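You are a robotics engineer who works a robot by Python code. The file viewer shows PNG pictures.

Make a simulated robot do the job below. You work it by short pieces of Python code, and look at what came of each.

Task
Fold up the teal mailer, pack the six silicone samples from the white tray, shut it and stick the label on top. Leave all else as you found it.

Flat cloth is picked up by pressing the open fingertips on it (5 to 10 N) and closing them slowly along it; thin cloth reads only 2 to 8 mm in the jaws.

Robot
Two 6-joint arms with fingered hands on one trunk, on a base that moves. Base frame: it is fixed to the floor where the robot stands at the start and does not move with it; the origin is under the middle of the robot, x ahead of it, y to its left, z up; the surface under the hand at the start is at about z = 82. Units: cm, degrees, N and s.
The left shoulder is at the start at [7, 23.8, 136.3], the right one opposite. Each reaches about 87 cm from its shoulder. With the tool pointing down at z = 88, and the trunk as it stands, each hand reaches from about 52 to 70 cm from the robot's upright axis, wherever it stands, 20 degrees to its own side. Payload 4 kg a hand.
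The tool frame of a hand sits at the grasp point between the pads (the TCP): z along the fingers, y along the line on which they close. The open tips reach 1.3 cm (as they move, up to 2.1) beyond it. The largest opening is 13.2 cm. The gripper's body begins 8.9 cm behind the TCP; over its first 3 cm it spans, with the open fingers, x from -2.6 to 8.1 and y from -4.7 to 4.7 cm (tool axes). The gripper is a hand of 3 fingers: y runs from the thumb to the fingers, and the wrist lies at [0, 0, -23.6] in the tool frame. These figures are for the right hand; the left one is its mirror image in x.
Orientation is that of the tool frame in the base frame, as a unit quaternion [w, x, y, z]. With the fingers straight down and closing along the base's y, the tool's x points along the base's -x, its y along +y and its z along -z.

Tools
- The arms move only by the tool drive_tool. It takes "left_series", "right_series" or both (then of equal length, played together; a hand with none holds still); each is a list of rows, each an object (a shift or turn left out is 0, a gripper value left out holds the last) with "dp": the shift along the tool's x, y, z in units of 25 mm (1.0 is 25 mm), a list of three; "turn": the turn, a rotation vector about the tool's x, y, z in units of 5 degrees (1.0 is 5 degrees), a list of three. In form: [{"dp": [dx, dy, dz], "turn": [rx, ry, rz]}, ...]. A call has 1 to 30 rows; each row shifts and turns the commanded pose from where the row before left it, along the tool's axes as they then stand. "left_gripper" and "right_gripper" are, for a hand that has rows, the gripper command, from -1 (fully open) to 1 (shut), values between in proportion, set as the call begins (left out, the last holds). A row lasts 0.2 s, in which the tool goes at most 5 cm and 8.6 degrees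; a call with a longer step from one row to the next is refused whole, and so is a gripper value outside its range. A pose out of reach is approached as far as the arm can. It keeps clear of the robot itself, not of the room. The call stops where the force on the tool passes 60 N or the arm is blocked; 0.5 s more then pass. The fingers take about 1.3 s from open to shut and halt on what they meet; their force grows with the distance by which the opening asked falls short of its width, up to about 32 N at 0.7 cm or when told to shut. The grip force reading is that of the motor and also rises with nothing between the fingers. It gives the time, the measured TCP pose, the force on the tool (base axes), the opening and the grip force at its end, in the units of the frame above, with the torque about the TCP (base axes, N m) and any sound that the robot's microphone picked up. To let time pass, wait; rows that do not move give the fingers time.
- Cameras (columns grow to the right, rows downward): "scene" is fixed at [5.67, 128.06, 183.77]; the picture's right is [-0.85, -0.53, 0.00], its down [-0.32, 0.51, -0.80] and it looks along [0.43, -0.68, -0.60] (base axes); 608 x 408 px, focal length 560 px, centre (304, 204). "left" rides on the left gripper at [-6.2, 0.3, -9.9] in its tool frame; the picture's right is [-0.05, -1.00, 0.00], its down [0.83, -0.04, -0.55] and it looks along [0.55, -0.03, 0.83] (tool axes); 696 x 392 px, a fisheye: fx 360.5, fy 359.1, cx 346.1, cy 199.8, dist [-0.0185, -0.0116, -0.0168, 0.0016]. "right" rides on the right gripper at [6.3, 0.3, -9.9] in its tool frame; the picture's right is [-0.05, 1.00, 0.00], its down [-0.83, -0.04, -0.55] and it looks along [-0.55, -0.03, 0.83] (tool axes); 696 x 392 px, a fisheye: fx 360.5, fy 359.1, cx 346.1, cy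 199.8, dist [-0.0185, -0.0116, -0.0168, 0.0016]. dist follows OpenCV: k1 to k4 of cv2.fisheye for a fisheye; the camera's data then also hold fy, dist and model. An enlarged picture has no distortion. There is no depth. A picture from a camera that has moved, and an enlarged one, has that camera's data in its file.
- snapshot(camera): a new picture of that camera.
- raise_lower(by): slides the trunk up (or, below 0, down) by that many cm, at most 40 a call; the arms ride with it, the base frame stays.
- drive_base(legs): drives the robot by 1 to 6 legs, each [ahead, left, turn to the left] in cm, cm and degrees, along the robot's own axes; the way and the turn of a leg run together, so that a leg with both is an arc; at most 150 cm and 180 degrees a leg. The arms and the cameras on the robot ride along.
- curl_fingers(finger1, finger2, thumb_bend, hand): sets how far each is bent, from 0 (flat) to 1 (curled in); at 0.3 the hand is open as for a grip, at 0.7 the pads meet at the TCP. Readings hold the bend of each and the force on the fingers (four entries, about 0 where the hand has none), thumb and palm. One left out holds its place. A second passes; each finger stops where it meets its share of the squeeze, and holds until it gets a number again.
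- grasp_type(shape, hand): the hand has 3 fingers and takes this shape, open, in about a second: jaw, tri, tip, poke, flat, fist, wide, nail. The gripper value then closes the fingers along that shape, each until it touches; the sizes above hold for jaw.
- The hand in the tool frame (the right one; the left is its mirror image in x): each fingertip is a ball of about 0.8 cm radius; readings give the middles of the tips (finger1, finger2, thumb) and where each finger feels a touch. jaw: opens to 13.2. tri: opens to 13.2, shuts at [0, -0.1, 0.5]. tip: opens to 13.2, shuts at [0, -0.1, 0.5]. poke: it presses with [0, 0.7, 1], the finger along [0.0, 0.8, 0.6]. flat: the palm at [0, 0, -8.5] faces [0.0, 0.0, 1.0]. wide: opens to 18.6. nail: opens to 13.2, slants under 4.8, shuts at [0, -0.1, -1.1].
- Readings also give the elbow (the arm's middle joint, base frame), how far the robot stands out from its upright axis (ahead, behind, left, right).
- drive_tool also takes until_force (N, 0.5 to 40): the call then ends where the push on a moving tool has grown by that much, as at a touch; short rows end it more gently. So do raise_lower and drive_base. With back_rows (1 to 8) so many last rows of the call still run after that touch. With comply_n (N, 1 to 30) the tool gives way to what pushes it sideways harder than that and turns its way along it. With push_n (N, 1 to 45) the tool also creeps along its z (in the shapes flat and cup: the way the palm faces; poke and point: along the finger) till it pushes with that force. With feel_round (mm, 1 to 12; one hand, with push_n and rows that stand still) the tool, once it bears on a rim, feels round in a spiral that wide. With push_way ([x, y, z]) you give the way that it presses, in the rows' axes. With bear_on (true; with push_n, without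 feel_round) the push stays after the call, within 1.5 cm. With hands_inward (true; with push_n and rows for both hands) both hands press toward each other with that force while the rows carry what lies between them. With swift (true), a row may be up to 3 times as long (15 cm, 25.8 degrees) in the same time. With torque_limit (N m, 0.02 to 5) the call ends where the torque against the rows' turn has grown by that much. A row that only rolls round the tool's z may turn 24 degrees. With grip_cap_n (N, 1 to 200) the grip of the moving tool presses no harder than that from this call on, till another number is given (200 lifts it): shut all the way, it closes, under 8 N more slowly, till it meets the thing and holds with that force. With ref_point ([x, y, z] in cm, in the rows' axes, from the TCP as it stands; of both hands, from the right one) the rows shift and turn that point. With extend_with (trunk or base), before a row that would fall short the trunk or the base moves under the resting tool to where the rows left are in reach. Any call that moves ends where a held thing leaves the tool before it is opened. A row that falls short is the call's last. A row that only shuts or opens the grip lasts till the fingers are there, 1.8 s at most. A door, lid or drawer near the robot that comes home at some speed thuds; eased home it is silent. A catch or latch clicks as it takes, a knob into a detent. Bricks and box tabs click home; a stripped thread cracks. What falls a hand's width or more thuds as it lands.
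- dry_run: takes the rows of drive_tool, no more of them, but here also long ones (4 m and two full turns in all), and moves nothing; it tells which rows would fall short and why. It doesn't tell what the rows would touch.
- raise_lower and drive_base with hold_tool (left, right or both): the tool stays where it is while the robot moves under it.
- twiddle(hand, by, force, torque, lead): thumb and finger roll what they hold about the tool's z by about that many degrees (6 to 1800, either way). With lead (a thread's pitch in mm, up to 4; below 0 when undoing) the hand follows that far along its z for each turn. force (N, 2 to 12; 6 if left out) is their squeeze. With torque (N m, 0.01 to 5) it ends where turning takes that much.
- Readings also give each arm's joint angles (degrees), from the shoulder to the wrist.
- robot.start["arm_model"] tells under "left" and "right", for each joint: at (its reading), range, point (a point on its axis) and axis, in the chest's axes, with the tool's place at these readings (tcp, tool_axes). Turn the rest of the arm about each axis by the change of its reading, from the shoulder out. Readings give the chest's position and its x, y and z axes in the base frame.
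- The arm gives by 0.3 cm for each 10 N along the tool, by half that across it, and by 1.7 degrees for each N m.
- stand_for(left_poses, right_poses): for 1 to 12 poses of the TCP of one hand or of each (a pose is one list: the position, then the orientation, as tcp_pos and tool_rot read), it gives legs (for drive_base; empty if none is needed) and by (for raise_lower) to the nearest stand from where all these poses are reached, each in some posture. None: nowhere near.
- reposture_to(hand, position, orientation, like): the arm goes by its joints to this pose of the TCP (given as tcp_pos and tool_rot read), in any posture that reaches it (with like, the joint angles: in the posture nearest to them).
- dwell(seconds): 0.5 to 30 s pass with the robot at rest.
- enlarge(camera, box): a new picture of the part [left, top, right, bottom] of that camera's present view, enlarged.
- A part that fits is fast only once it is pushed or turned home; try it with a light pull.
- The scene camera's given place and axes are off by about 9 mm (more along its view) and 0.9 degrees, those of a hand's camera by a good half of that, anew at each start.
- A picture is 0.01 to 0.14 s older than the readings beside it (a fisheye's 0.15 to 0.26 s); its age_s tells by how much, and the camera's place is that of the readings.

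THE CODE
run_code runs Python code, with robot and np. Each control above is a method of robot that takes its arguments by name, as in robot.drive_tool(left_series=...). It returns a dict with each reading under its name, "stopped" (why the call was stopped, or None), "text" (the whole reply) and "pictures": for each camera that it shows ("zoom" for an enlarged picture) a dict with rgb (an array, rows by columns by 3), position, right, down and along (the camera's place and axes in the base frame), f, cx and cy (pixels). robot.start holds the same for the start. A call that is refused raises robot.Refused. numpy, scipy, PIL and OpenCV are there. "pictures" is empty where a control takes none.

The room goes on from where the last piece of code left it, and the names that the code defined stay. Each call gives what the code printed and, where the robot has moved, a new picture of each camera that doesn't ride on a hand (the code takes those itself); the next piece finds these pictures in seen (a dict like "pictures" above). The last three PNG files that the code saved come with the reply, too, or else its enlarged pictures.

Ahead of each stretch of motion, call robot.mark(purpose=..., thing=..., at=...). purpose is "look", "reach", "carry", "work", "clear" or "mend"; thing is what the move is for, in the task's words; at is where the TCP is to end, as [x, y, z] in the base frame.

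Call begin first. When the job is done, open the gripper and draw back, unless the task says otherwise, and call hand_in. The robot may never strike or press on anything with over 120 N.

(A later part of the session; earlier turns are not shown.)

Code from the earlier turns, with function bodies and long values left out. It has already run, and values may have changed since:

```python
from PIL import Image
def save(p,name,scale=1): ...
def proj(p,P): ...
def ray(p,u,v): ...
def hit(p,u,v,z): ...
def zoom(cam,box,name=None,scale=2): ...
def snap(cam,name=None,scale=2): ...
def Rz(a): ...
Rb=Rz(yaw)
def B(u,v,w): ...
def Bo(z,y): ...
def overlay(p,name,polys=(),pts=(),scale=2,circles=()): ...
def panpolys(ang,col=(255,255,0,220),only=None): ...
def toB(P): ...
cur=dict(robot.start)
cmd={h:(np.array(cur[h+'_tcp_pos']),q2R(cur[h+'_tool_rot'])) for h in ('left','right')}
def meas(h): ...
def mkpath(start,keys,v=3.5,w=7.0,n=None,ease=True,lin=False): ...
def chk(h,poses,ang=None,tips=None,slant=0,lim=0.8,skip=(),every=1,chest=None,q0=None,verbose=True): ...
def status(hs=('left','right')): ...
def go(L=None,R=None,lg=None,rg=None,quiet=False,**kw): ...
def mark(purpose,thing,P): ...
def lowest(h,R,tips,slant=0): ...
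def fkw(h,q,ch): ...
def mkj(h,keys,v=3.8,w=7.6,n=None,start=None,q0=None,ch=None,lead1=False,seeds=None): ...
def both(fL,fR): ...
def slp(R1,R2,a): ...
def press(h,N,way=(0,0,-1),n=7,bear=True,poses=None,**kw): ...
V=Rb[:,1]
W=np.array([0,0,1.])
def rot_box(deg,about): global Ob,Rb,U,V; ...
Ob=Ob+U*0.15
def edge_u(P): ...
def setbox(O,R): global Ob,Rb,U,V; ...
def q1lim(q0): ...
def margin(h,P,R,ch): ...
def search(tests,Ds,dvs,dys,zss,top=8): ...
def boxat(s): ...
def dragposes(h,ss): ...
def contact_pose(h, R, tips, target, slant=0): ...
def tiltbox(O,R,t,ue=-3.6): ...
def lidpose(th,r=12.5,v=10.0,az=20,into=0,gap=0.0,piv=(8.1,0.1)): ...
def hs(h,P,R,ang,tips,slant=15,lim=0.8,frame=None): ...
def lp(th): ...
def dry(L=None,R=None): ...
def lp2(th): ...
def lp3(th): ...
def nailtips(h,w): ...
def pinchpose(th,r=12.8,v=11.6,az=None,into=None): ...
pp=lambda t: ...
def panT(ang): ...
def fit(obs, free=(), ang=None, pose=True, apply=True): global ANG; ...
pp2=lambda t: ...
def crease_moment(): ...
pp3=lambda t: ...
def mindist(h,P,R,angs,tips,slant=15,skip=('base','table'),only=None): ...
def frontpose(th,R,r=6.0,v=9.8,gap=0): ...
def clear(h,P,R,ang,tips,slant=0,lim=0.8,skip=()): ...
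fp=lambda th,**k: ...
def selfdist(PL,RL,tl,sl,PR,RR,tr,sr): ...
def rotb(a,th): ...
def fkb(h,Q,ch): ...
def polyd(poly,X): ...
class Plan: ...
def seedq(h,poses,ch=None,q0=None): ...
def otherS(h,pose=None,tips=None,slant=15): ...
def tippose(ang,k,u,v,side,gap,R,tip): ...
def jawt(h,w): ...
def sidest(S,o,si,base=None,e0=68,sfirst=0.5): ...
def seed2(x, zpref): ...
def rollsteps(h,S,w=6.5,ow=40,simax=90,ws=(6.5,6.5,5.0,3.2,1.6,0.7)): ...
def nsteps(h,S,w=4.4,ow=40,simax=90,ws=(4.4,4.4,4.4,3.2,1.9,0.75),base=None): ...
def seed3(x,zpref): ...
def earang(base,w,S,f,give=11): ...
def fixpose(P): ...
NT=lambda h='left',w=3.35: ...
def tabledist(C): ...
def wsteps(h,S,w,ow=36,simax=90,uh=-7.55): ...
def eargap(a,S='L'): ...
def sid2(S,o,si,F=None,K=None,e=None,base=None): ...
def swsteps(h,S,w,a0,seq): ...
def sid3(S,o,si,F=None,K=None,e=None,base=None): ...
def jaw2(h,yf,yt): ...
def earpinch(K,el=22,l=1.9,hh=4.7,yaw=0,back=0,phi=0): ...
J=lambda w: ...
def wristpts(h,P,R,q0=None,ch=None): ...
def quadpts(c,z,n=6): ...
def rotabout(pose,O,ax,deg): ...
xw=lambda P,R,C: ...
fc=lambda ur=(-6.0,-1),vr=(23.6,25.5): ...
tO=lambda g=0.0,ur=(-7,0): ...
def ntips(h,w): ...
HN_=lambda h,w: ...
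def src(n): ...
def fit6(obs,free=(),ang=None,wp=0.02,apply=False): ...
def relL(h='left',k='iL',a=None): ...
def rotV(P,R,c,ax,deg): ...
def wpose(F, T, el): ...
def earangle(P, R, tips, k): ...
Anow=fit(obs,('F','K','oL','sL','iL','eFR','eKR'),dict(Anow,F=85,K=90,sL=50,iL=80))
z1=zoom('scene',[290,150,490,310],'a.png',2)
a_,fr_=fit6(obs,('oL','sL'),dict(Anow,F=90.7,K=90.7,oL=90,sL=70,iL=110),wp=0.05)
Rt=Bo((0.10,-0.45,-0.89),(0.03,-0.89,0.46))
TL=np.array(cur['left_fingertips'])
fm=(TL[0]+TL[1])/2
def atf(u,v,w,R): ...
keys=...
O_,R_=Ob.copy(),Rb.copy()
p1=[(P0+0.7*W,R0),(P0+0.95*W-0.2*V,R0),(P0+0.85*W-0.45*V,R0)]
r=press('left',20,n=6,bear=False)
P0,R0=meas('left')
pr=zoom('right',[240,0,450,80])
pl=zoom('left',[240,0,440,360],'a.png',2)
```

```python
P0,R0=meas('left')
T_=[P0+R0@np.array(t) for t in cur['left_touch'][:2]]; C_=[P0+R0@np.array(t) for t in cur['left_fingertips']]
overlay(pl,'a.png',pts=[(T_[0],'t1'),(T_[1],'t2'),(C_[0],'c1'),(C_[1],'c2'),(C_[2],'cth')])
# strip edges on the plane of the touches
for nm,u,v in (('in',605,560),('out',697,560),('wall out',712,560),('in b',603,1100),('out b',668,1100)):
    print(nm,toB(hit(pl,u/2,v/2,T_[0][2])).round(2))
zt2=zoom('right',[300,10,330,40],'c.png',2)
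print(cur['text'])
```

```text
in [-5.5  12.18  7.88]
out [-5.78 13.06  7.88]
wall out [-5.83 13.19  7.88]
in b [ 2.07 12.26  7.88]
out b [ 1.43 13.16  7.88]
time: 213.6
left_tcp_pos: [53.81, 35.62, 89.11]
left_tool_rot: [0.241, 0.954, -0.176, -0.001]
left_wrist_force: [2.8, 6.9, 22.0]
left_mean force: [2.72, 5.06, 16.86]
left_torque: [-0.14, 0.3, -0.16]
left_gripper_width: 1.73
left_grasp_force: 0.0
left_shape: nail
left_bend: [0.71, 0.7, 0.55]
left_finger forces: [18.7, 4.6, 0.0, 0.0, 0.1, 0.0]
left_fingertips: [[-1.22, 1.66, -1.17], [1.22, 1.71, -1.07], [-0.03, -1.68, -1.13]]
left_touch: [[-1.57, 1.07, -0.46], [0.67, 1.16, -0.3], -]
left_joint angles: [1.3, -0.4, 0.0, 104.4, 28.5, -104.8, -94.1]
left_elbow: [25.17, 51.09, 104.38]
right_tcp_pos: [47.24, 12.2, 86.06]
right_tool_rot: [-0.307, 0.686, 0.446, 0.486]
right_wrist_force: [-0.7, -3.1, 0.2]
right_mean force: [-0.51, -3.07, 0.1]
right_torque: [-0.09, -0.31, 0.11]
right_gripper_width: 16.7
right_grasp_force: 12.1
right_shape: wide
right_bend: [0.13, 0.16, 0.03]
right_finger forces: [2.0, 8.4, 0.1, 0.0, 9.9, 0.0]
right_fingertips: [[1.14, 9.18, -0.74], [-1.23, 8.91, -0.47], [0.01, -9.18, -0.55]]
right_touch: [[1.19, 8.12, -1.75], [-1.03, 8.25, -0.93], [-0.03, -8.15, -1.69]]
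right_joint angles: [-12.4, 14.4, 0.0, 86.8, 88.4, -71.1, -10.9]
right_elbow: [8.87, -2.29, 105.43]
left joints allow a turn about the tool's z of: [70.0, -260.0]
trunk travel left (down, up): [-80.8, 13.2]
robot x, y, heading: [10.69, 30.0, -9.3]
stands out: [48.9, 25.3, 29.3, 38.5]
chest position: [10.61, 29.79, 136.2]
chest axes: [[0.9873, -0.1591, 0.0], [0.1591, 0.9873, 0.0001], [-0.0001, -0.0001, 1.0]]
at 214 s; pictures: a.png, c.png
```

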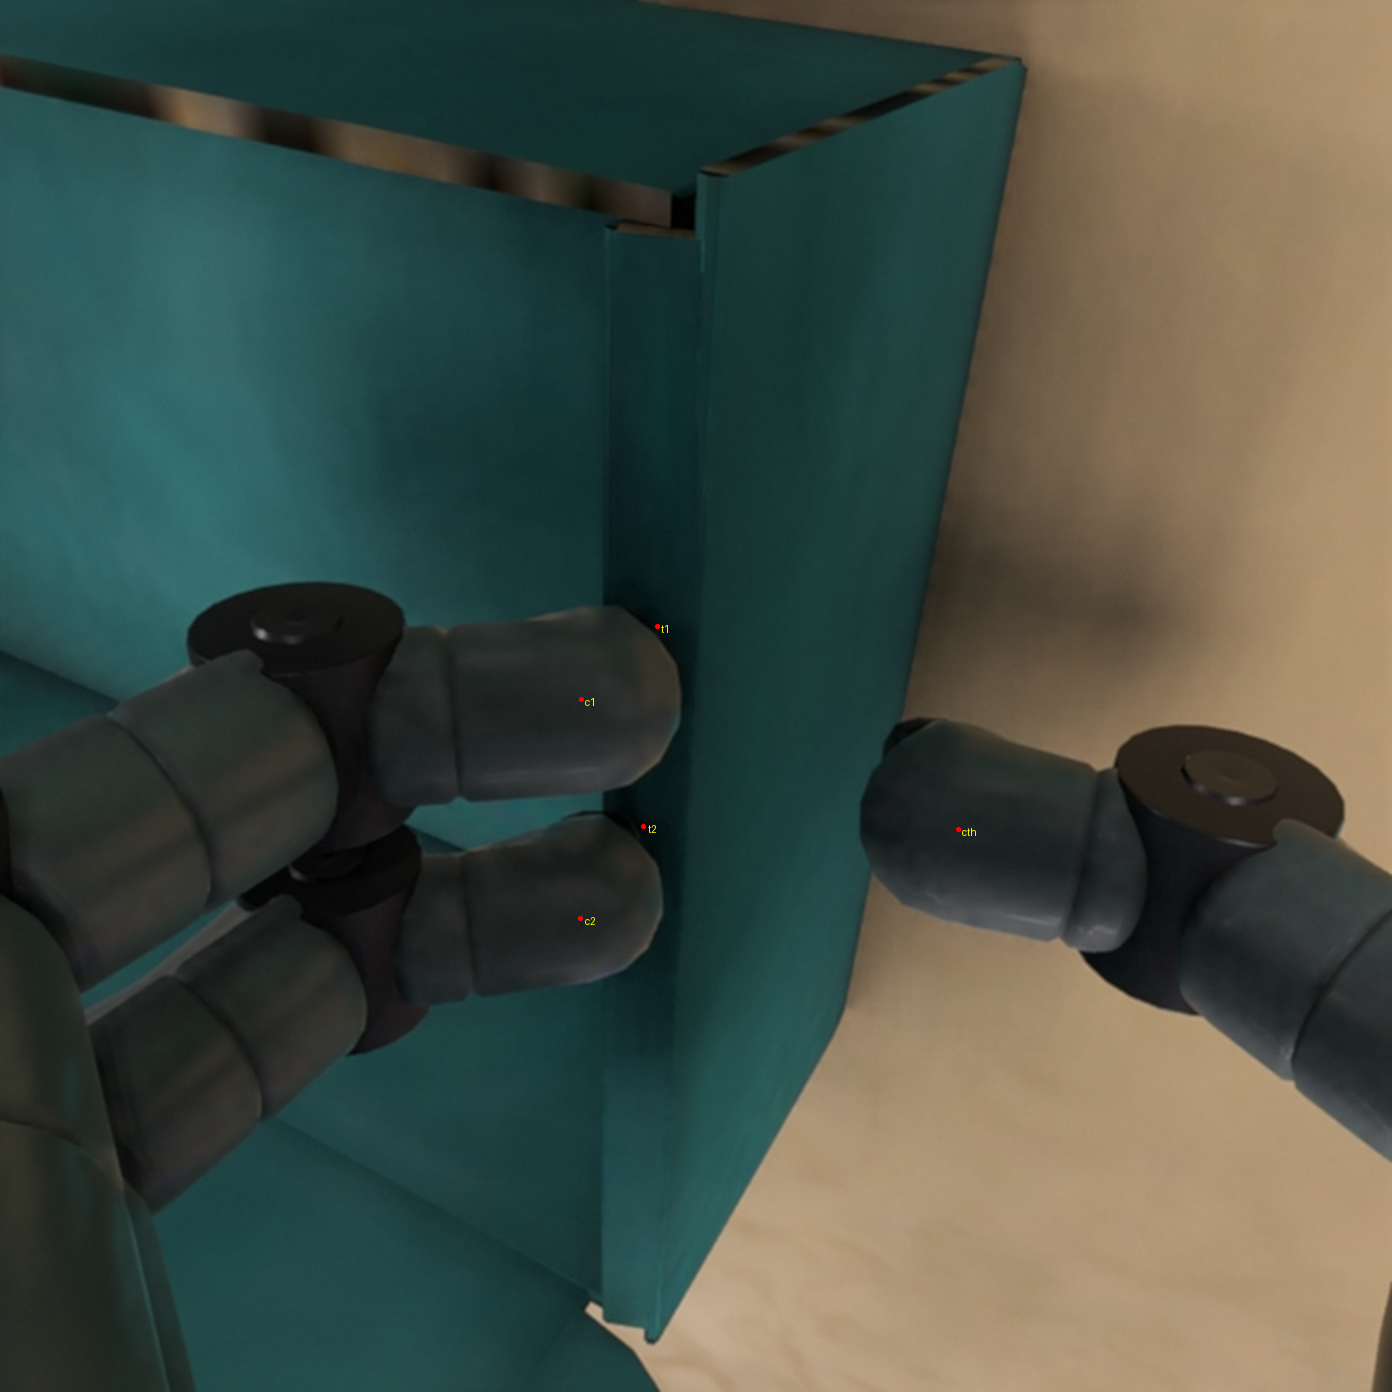

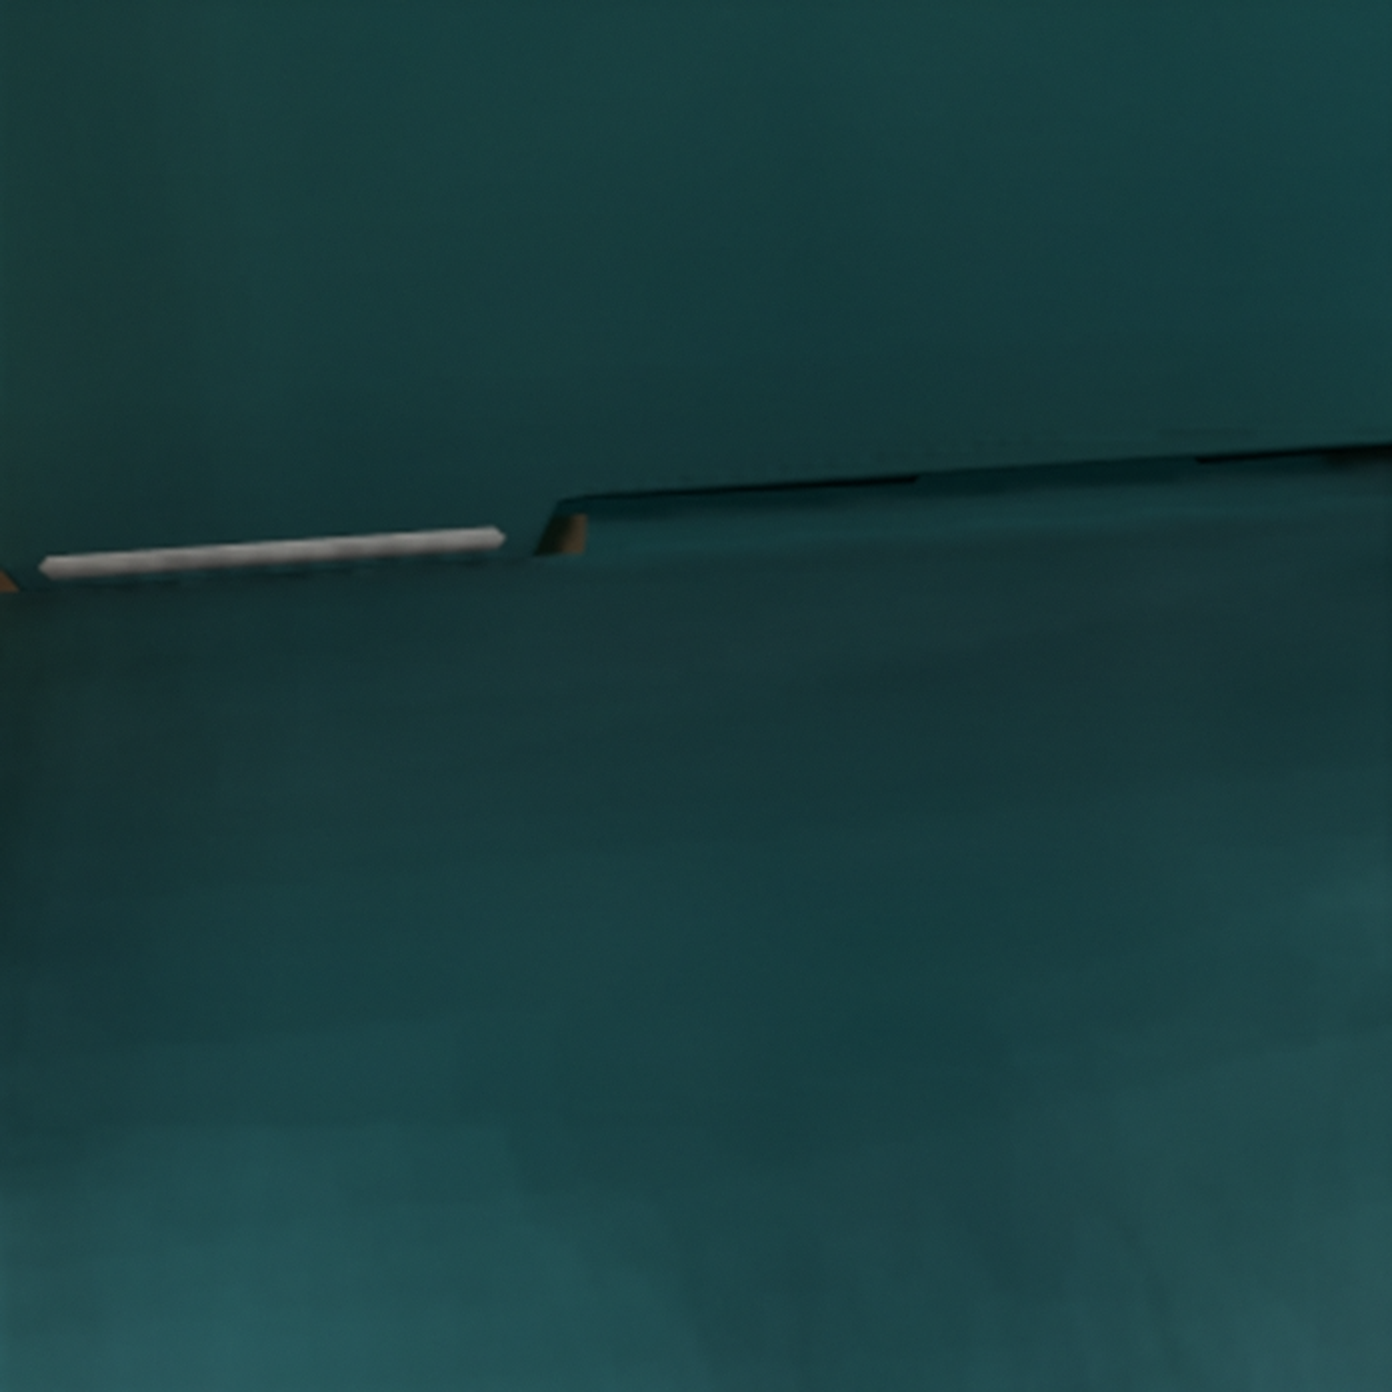

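```python
c=proj(z1,B(-8,12.6,7.6)); sc=snap('scene'); c=proj(sc,B(-8,12.6,7.6)); print(c)
zs=zoom('scene',[c[0]-15,c[1]-10,c[0]+15,c[1]+10],'a.png',2)
zf=zoom('left',[295,20,355,70],'b.png',2)
zb=zoom('left',[295,325,345,365],'c.png',2)
```

```text
[356.62 263.16]
at 214 s; pictures: a.png, b.png, c.png
```

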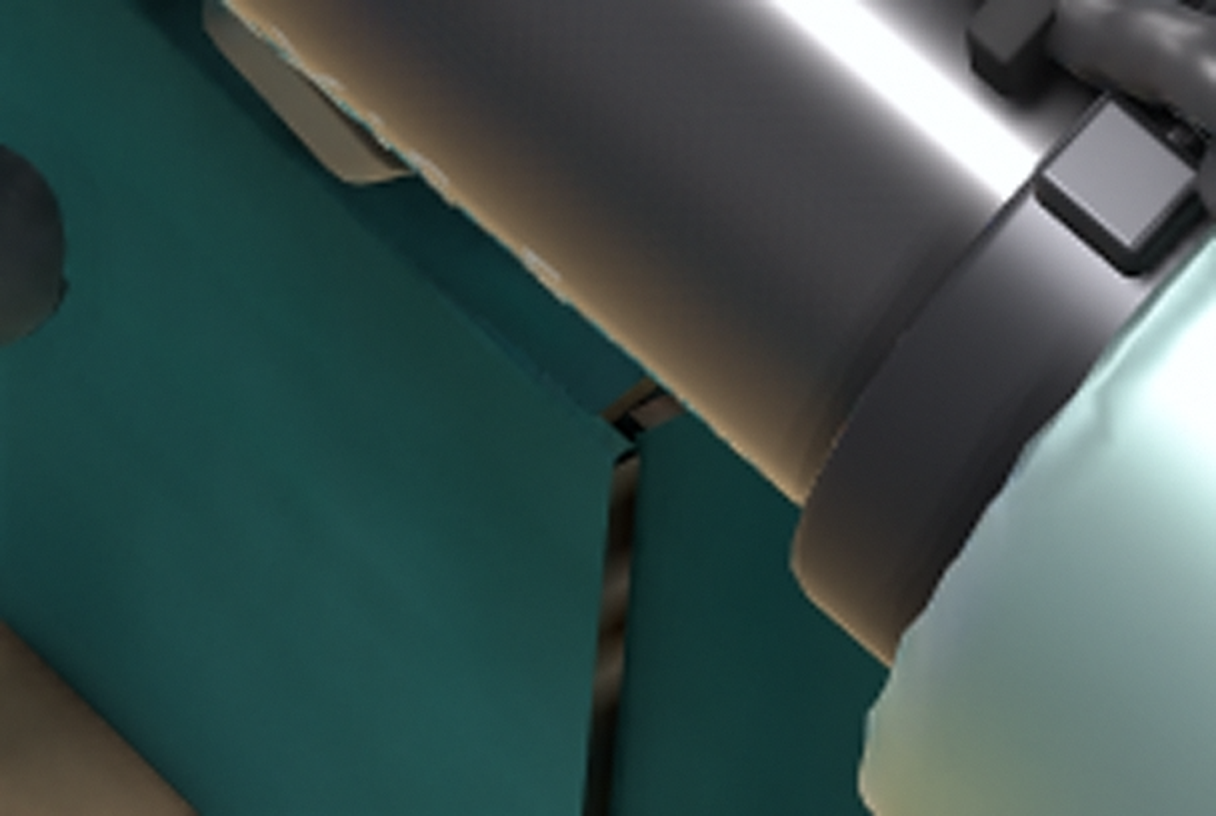

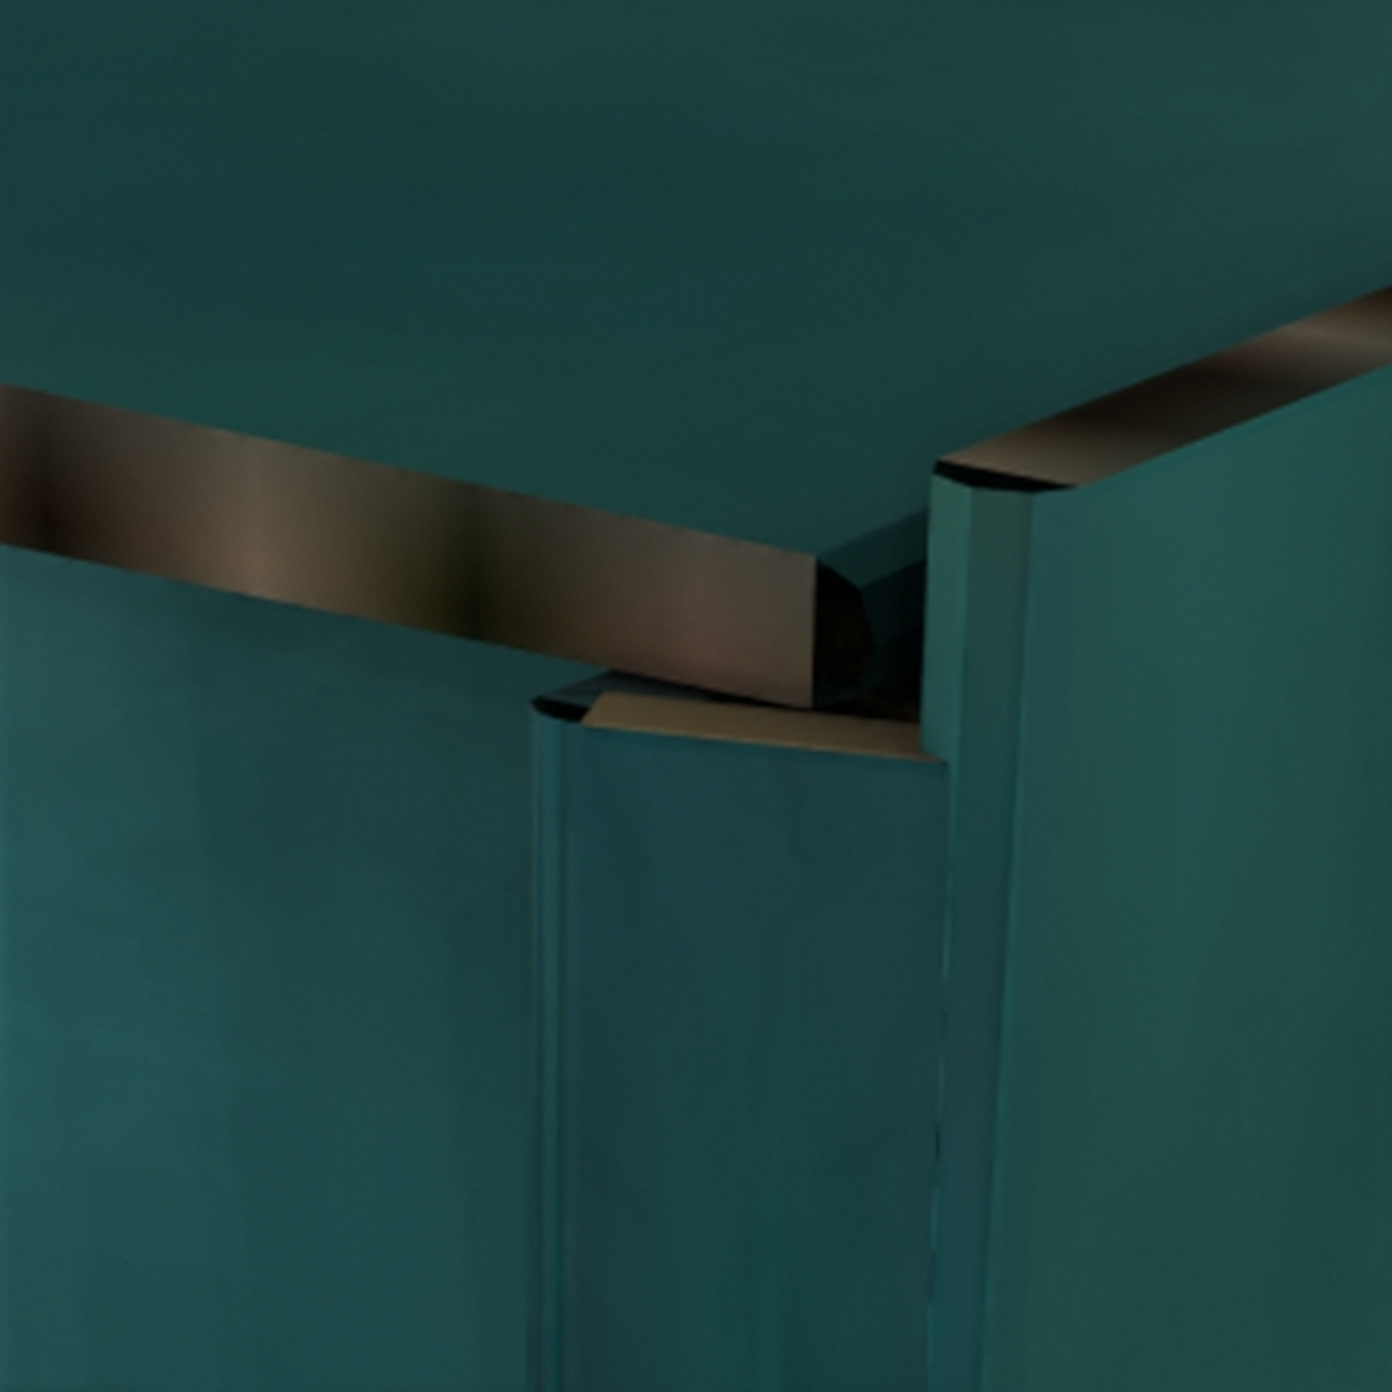

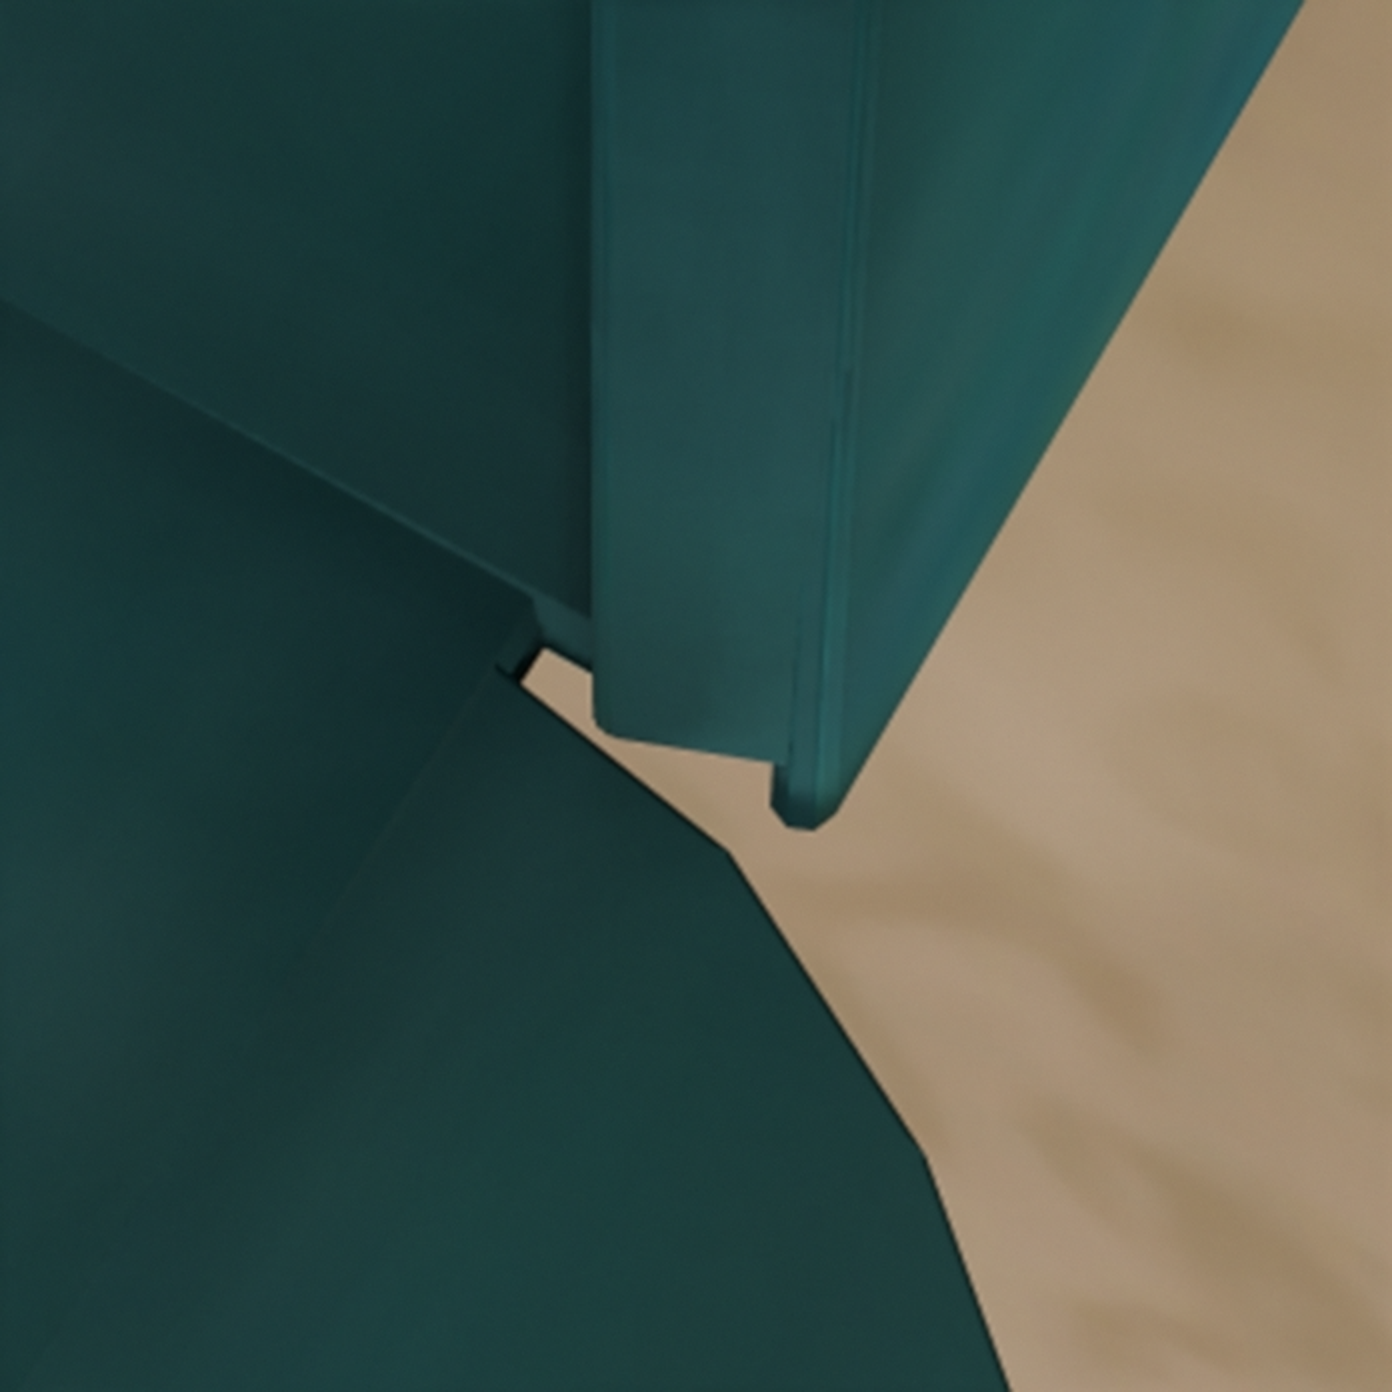

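```python
def hitpl(p,u,v,O,n):
    d=ray(p,u,v); return p['position']+d*((O-p['position'])@n)/(d@n)
Of,Rf_=fr_; Rf_=Rz(np.degrees(np.arctan2(Rf_[1,0],Rf_[0,0]))); Of=np.array([Of[0],Of[1],82.1]); Uf=Rf_[:,0]
L_=lambda P:(Rf_.T@(P-Of)).round(2)
for du in (-0.15,0,0.15):
    print(du,'back',[L_(hitpl(zb,u/2,v/2,Of+Uf*(7.85+du),Uf)) for u,v in ((612,737),(785,763))],'front',[L_(hitpl(zf,u/2,v/2,Of+Uf*(-7.85+du),Uf)) for u,v in ((583,724),(946,762),(605,692))])
print('F top',[L_(hit(zf,u/2,v/2,89.65)) for u,v in ((815,556),(812,707))])
print('outer wall',[L_(hitpl(zf,u/2,v/2,Of-Uf*8.2,Uf)) for u,v in ((940,460),(1075,487),(1000,490))])
a=hitpl(zs,604/2,415/2,Of-Uf*7.85,Uf); b=hitpl(zs,648/2,380/2,Of-Uf*7.85,Uf); print('scene',L_(a),L_(b))
```

```text
-0.15 back [array([ 7.7 , 11.91,  7.94]), array([ 7.7 , 12.49,  7.73])] front [array([-8.  , 12.44,  8.63]), array([-8.  , 12.95,  8.45]), array([-8.  , 12.37,  8.46])]
0 back [array([ 7.85, 11.87,  7.88]), array([ 7.85, 12.45,  7.66])] front [array([-7.85, 12.14,  8.14]), array([-7.85, 12.69,  7.95]), array([-7.85, 12.07,  7.96])]
0.15 back [array([ 8.  , 11.83,  7.81]), array([ 8.  , 12.41,  7.59])] front [array([-7.7 , 11.84,  7.65]), array([-7.7 , 12.43,  7.45]), array([-7.7 , 11.77,  7.46])]
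F top [array([-8.  , 12.22,  7.55]), array([-7.77, 12.22,  7.55])]
outer wall [array([-8.2 , 12.49,  7.63]), array([-8.2 , 12.73,  7.64]), array([-8.2 , 12.65,  7.74])]
scene [-7.85 12.44  7.78] [-7.85 12.03  7.93]
at 214 s; pictures: none, as the robot has not moved
```

```python
P0,R0=cmd['left']=meas('left'); PR,RR=cmd['right']
# the command is about 0.4 further in and 1.0 deeper than measured
p1=[(P0+0.7*W,R0),(P0+1.3*W,R0),(P0+1.45*W,R0),(P0+1.45*W,R0)]
mark('work','teal mailer',P0-0.4*V-0.2*W)
r=go(L=p1,R=[(PR,RR)]*4,grip_cap_n=9); cmd['left']=meas('left'); relL()
```

```text
t 215.4 stopped: None
left B [-3.56 13.12  7.57] err [-0.12 -0.45 -0.99] 0.58 F [0.51 0.33 0.1 ] w 1.84 ff [0.0, 0.0, 0.1, 0.1, 0.1, 0.0] q [   1.    -1.2  106.    27.5 -106.   -93.5]
right B [ -0.13 -10.53   4.11] err [-0.07  0.05  0.08] 0.23 F [ 0.15 -0.59  0.2 ] w 16.71 ff [1.5, 6.4, 0.1, 0.0, 8.1, 0.0] q [-12.8  14.4  87.5  88.4 -71.  -10.1]
   | right_touch: [[1.21, 8.15, -1.71], [-1.17, 8.2, -0.81], [-0.04, -8.15, -1.57]] | left joints allow a turn about the tool's z of: [70.0, -260.0] | right joints allow a turn about the tool's z of: [180.0, -160.0]
P [-3.56 13.12  7.57] z [ 0.1  -0.45 -0.89] y [ 0.03 -0.89  0.46] tips [array([-4.77, 11.91,  9.17]), array([-2.45, 12.19,  9.3 ]), array([-3.71, 15.21,  7.81])]
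iL [array([-4.77, 20.48, -0.98]), array([-2.45, 20.18, -0.9 ]), array([-3.71, 18.77,  2.16])]
at 215 s; pictures: scene
```

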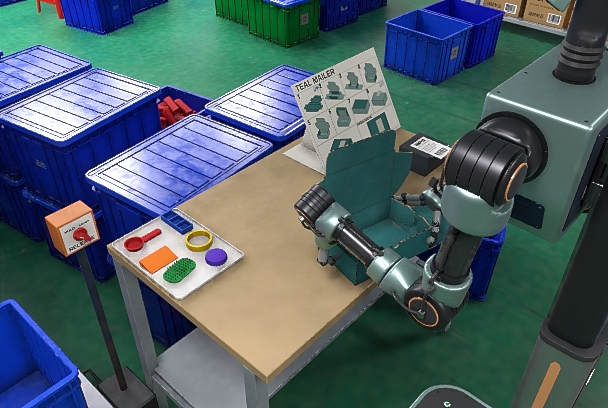

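```python
print(cur['left_fingertips'])
P0,R0=cmd['left']
r=press('left',30,poses=[(P0+0.15*V,R0)]*7,bear=False)
status(['right']); relL(); P0,R0=meas('left')
print([toB(P0+R0@np.array(t)).round(2) for t in cur['left_touch'] if t is not None and len(t)==3])
pr=zoom('right',[240,0,450,80]); save(pr,'b.png',1); zt=zoom('right',[290,15,340,45],'c.png',1); pl=zoom('left',[240,0,440,360],'a.png',1)
```

```text
[[-1.17, 1.77, -0.99], [1.17, 1.65, -1.0], [0.02, -1.76, -1.17]]
t 217.3 stopped: None
left B [-3.6  13.26  7.09] err [-0.04 -0.   -0.48] 1.14 F [-3.73 -1.2  34.4 ] w 1.84 ff [18.0, 15.5, 0.1, 0.0, 0.0, 0.1] q [   1.    -0.2  104.3   29.3 -103.9  -94.3]
   | left_mean force: [-3.2, 0.58, 24.62] | left_touch: [[-1.1, 1.3, -0.43], [0.66, 1.09, -0.36], -] | right_mean force: [2.19, 0.74, -0.21] | right_touch: [[1.18, 8.23, -1.58], [-1.1, 8.28, -0.84], [-0.04, -8.15, -1.54]] | left joints allow a turn about the tool's z of: [70.0, -260.0]
t 217.3 stopped: None
right B [ -0.23 -10.48   4.23] err [-0.17  0.09  0.2 ] 0.63 F [2.39 2.03 0.8 ] w 16.72 ff [2.2, 7.1, 0.1, 0.1, 7.3, 0.1] q [-12.6  14.3  87.2  88.3 -70.9 -10.6]
   | left_mean force: [-3.2, 0.58, 24.62] | left_touch: [[-1.1, 1.3, -0.43], [0.66, 1.09, -0.36], -] | right_mean force: [2.19, 0.74, -0.21] | right_touch: [[1.18, 8.23, -1.58], [-1.1, 8.28, -0.84], [-0.04, -8.15, -1.54]] | left joints allow a turn about the tool's z of: [70.0, -260.0]
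P [-3.6  13.26  7.09] z [ 0.11 -0.46 -0.88] y [ 0.02 -0.88  0.47] tips [array([-4.9 , 12.07,  8.78]), array([-2.51, 12.4 ,  9.  ]), array([-3.83, 15.38,  7.31])]
iL [array([-4.9 , 20.6 , -0.57]), array([-2.51, 20.2 , -0.53]), array([-3.83, 18.95,  2.65])]
[array([-4.72, 12.24,  7.98]), array([-2.97, 12.51,  7.97])]
at 217 s; pictures: scene, b.png, c.png, a.png
```

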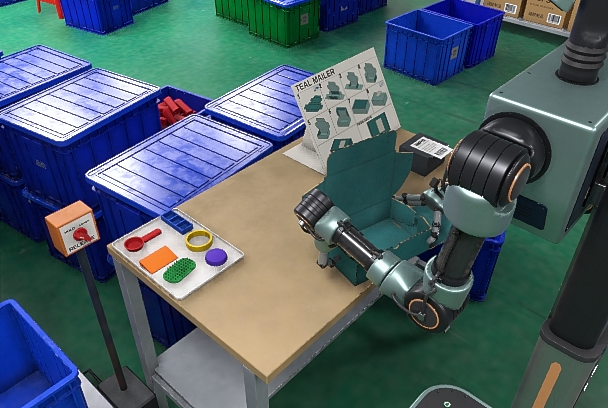

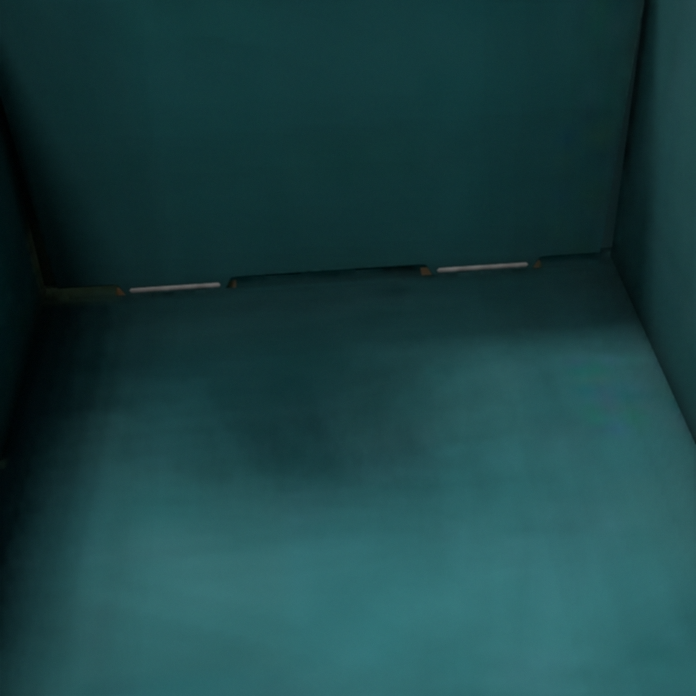

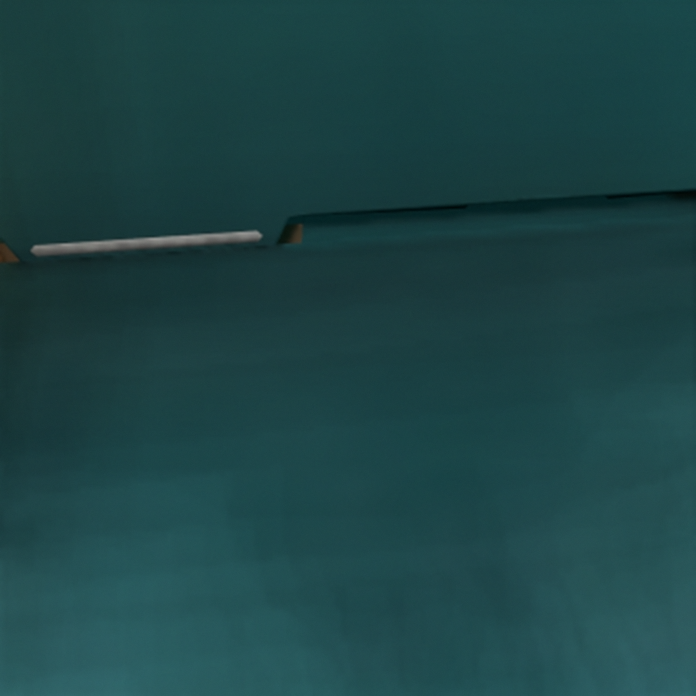

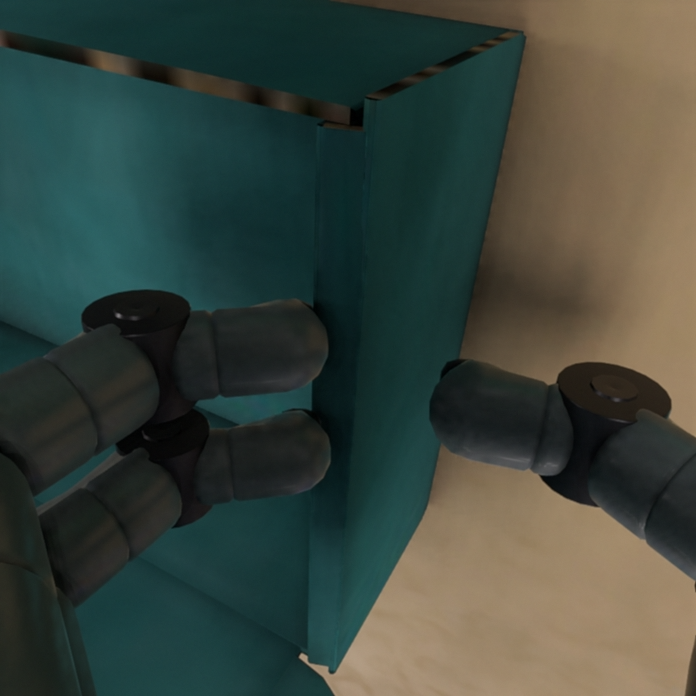

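```python
za=zoom('right',[220,0,470,10],'a.png',2)
print(proj(za,B(7.8,12.3,7.8)),proj(za,B(-7.8,12.3,7.8)))
zf=zoom('left',[295,20,355,70],'b.png',1)
zb=zoom('left',[295,325,345,365],'c.png',1)
```

```text
[619.3   79.64] [ 42.49 116.89]
at 217 s; pictures: a.png, b.png, c.png
```

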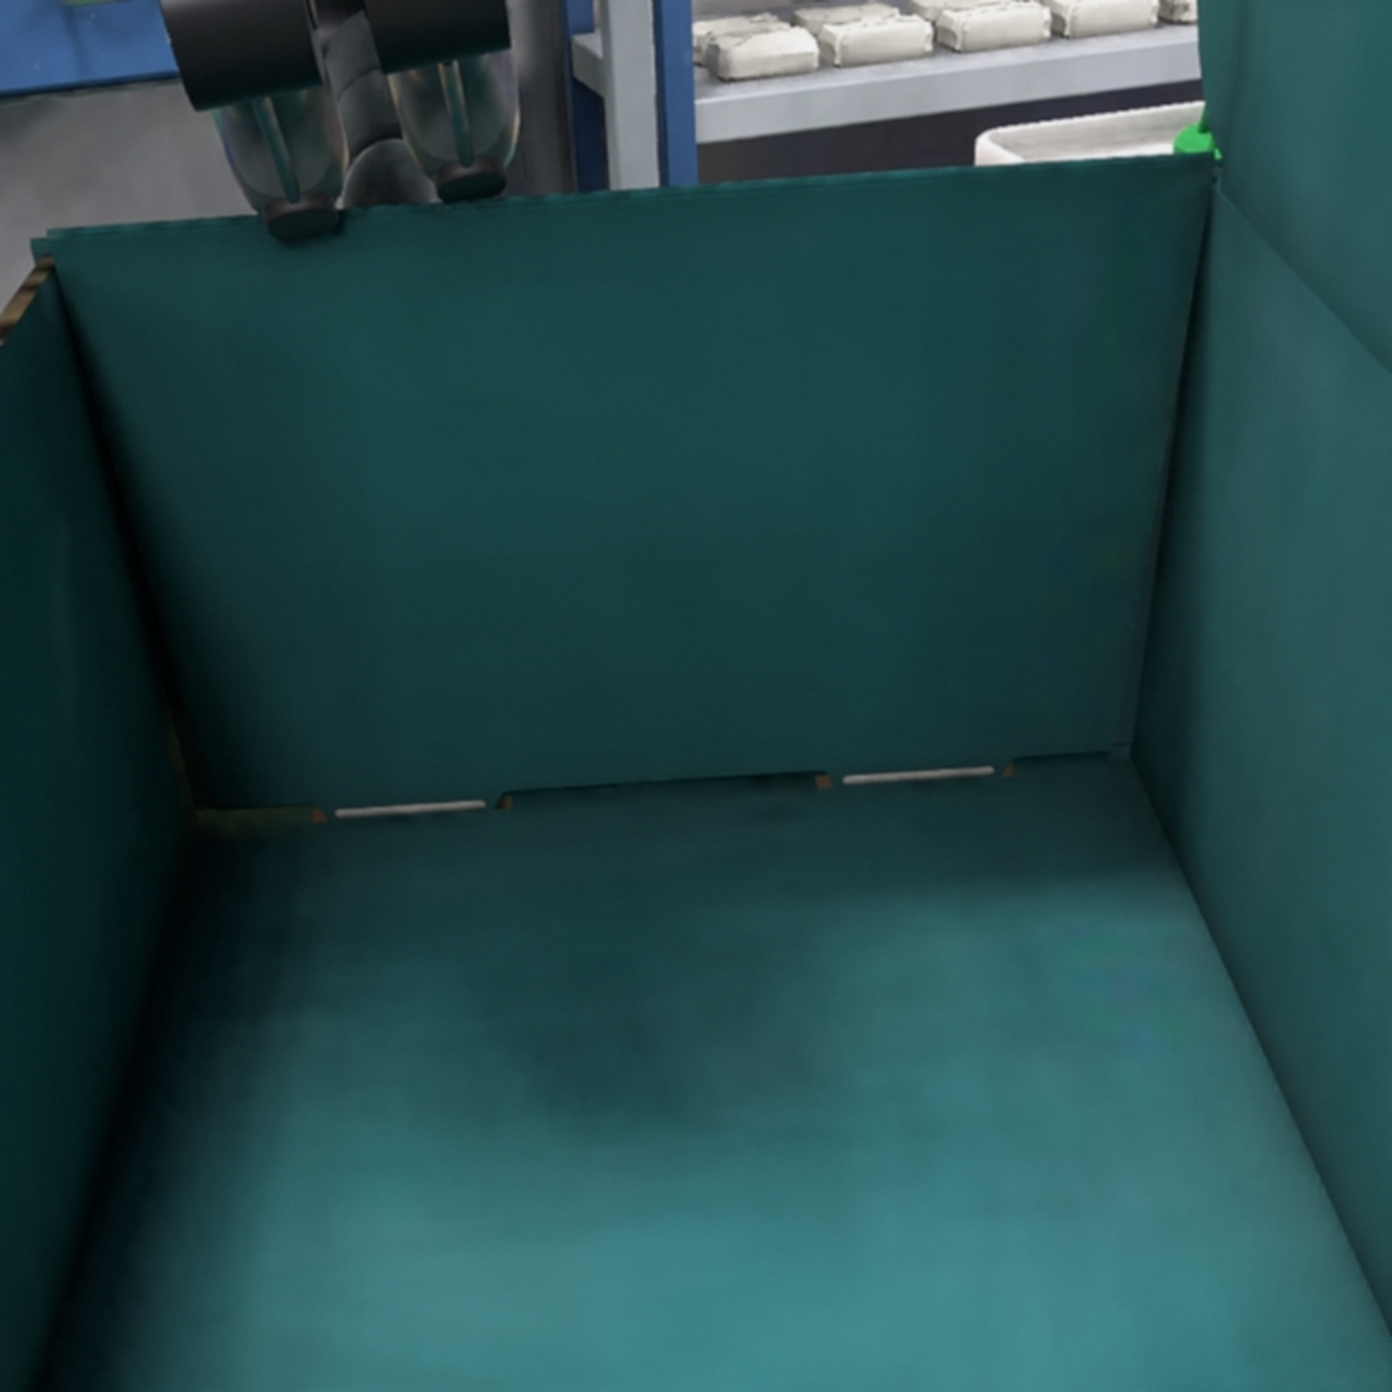

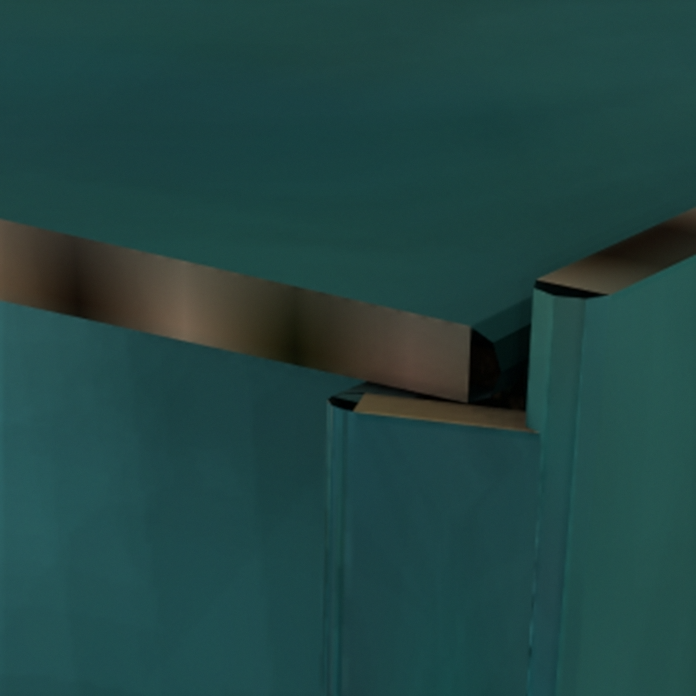

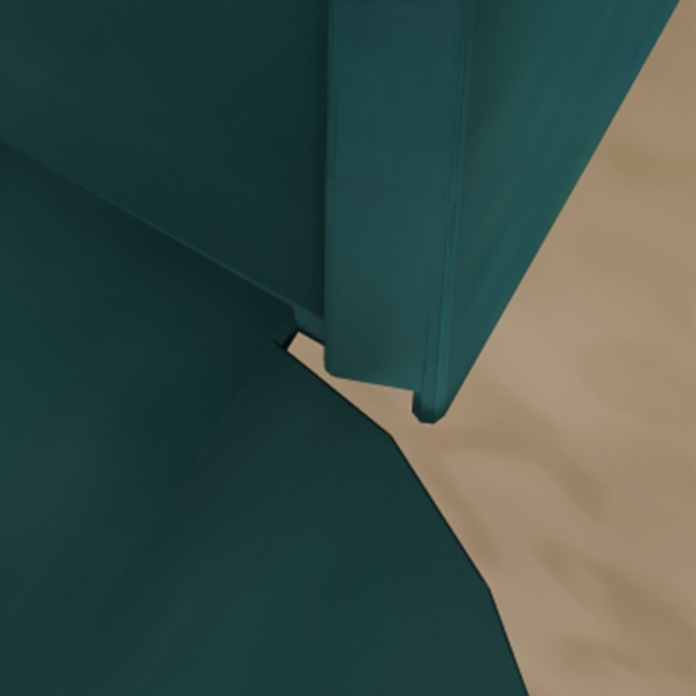

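```python
prf=snap('right')
def zoomat(cam,P,half,name,scale=2):
    p=snap(cam); c=proj(p,P)
    return zoom(cam,[c[0]-half,c[1]-half,c[0]+half,c[1]+half],name,scale)
for nm,P,f in (('F',hitpl(za,50/2,250/2,B(0,12.2,0),V),'a.png'),('K',hitpl(za,1213/2,175/2,B(0,12.2,0),V),'b.png')):
    c=proj(prf,P); print(nm,toB(P).round(2),c)
    try: zz=zoomat('right',P,15,f,1)
    except Exception as e: print(e)
im=Image.fromarray(za['rgb']); 
im.crop((0,95,70,165)).resize((700,700),Image.BICUBIC).save('a.png'); im.crop((570,55,640,125)).resize((700,700),Image.BICUBIC).save('b.png')
```

```text
F [-8.3  12.2   7.68] [237.27 -49.4 ]
-64 is not a number from 0 to 392
K [ 7.46 12.2   7.68] [430.8  -60.63]
-76 is not a number from 0 to 392
at 217 s; pictures: a.png, b.png
```

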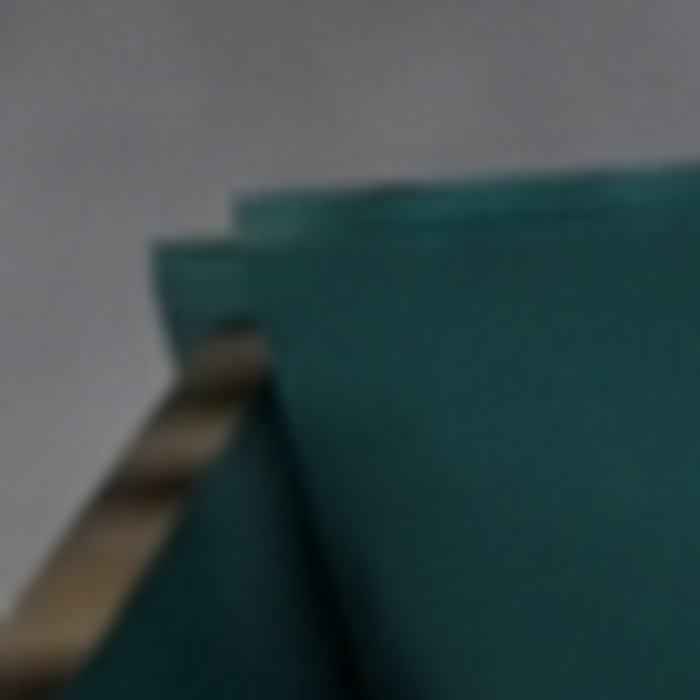

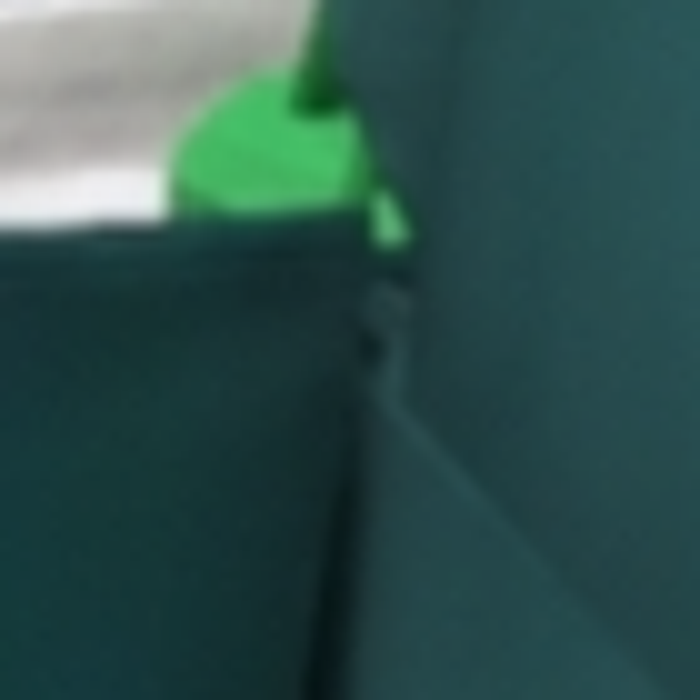

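```python
P0,R0=cmd['left']=meas('left'); PR,RR=cmd['right']
p1=[(P0+0.6*W,R0),(P0+1.2*W,R0),(P0+1.55*W,R0)]+[(P0+1.6*W,R0)]*3
mark('work','teal mailer',P0+0.4*W)
r=go(L=p1,R=[(PR,RR)]*6,rg=1-2*17.5/18.6); cmd['left']=meas('left'); relL(); print(cur['right_fingertips'])
za=zoom('right',[220,0,470,10],'a.png',2); prf=snap('right'); overlay(prf,'c.png',panpolys(dict(Anow,F=90,K=90)))
zf=zoom('left',[280,10,370,90],'b.png',1)
```

```text
t 219.2 stopped: None
left B [-3.61 13.22  7.03] err [-0.01 -0.05 -1.66] 0.99 F [ 0.61 -1.15  2.4 ] w 1.68 ff [2.0, 0.0, 0.0, 0.0, 0.0, 0.0] q [   1.    -0.8  105.3   27.8 -105.2  -93.7]
right B [  0.02 -10.56   4.08] err [0.08 0.01 0.05] 0.23 F [-0.17  0.14  0.4 ] w 17.42 ff [0.0, 0.0, 0.1, 0.0, 0.1, 0.0] q [-12.8  14.5  87.5  88.4 -71.  -10.1]
   | left_mean force: [-1.26, -0.72, 4.43] | left_touch: [[-1.31, 0.89, -0.36], -, -] | right_mean force: [0.08, 0.13, 0.05] | left joints allow a turn about the tool's z of: [70.0, -260.0] | right joints allow a turn about the tool's z of: [180.0, -160.0]
P [-3.61 13.22  7.03] z [ 0.1  -0.45 -0.89] y [ 0.03 -0.89  0.46] tips [array([-4.89, 12.37,  8.66]), array([-2.49, 12.21,  8.84]), array([-3.84, 15.33,  7.28])]
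iL [array([-4.89, 20.44, -0.29]), array([-2.49, 20.45, -0.53]), array([-3.84, 19.01,  2.64])]
[[1.34, 9.55, -0.8], [-1.18, 9.61, -0.88], [0.01, -9.62, -1.01]]
at 219 s; pictures: scene, a.png, c.png, b.png
```

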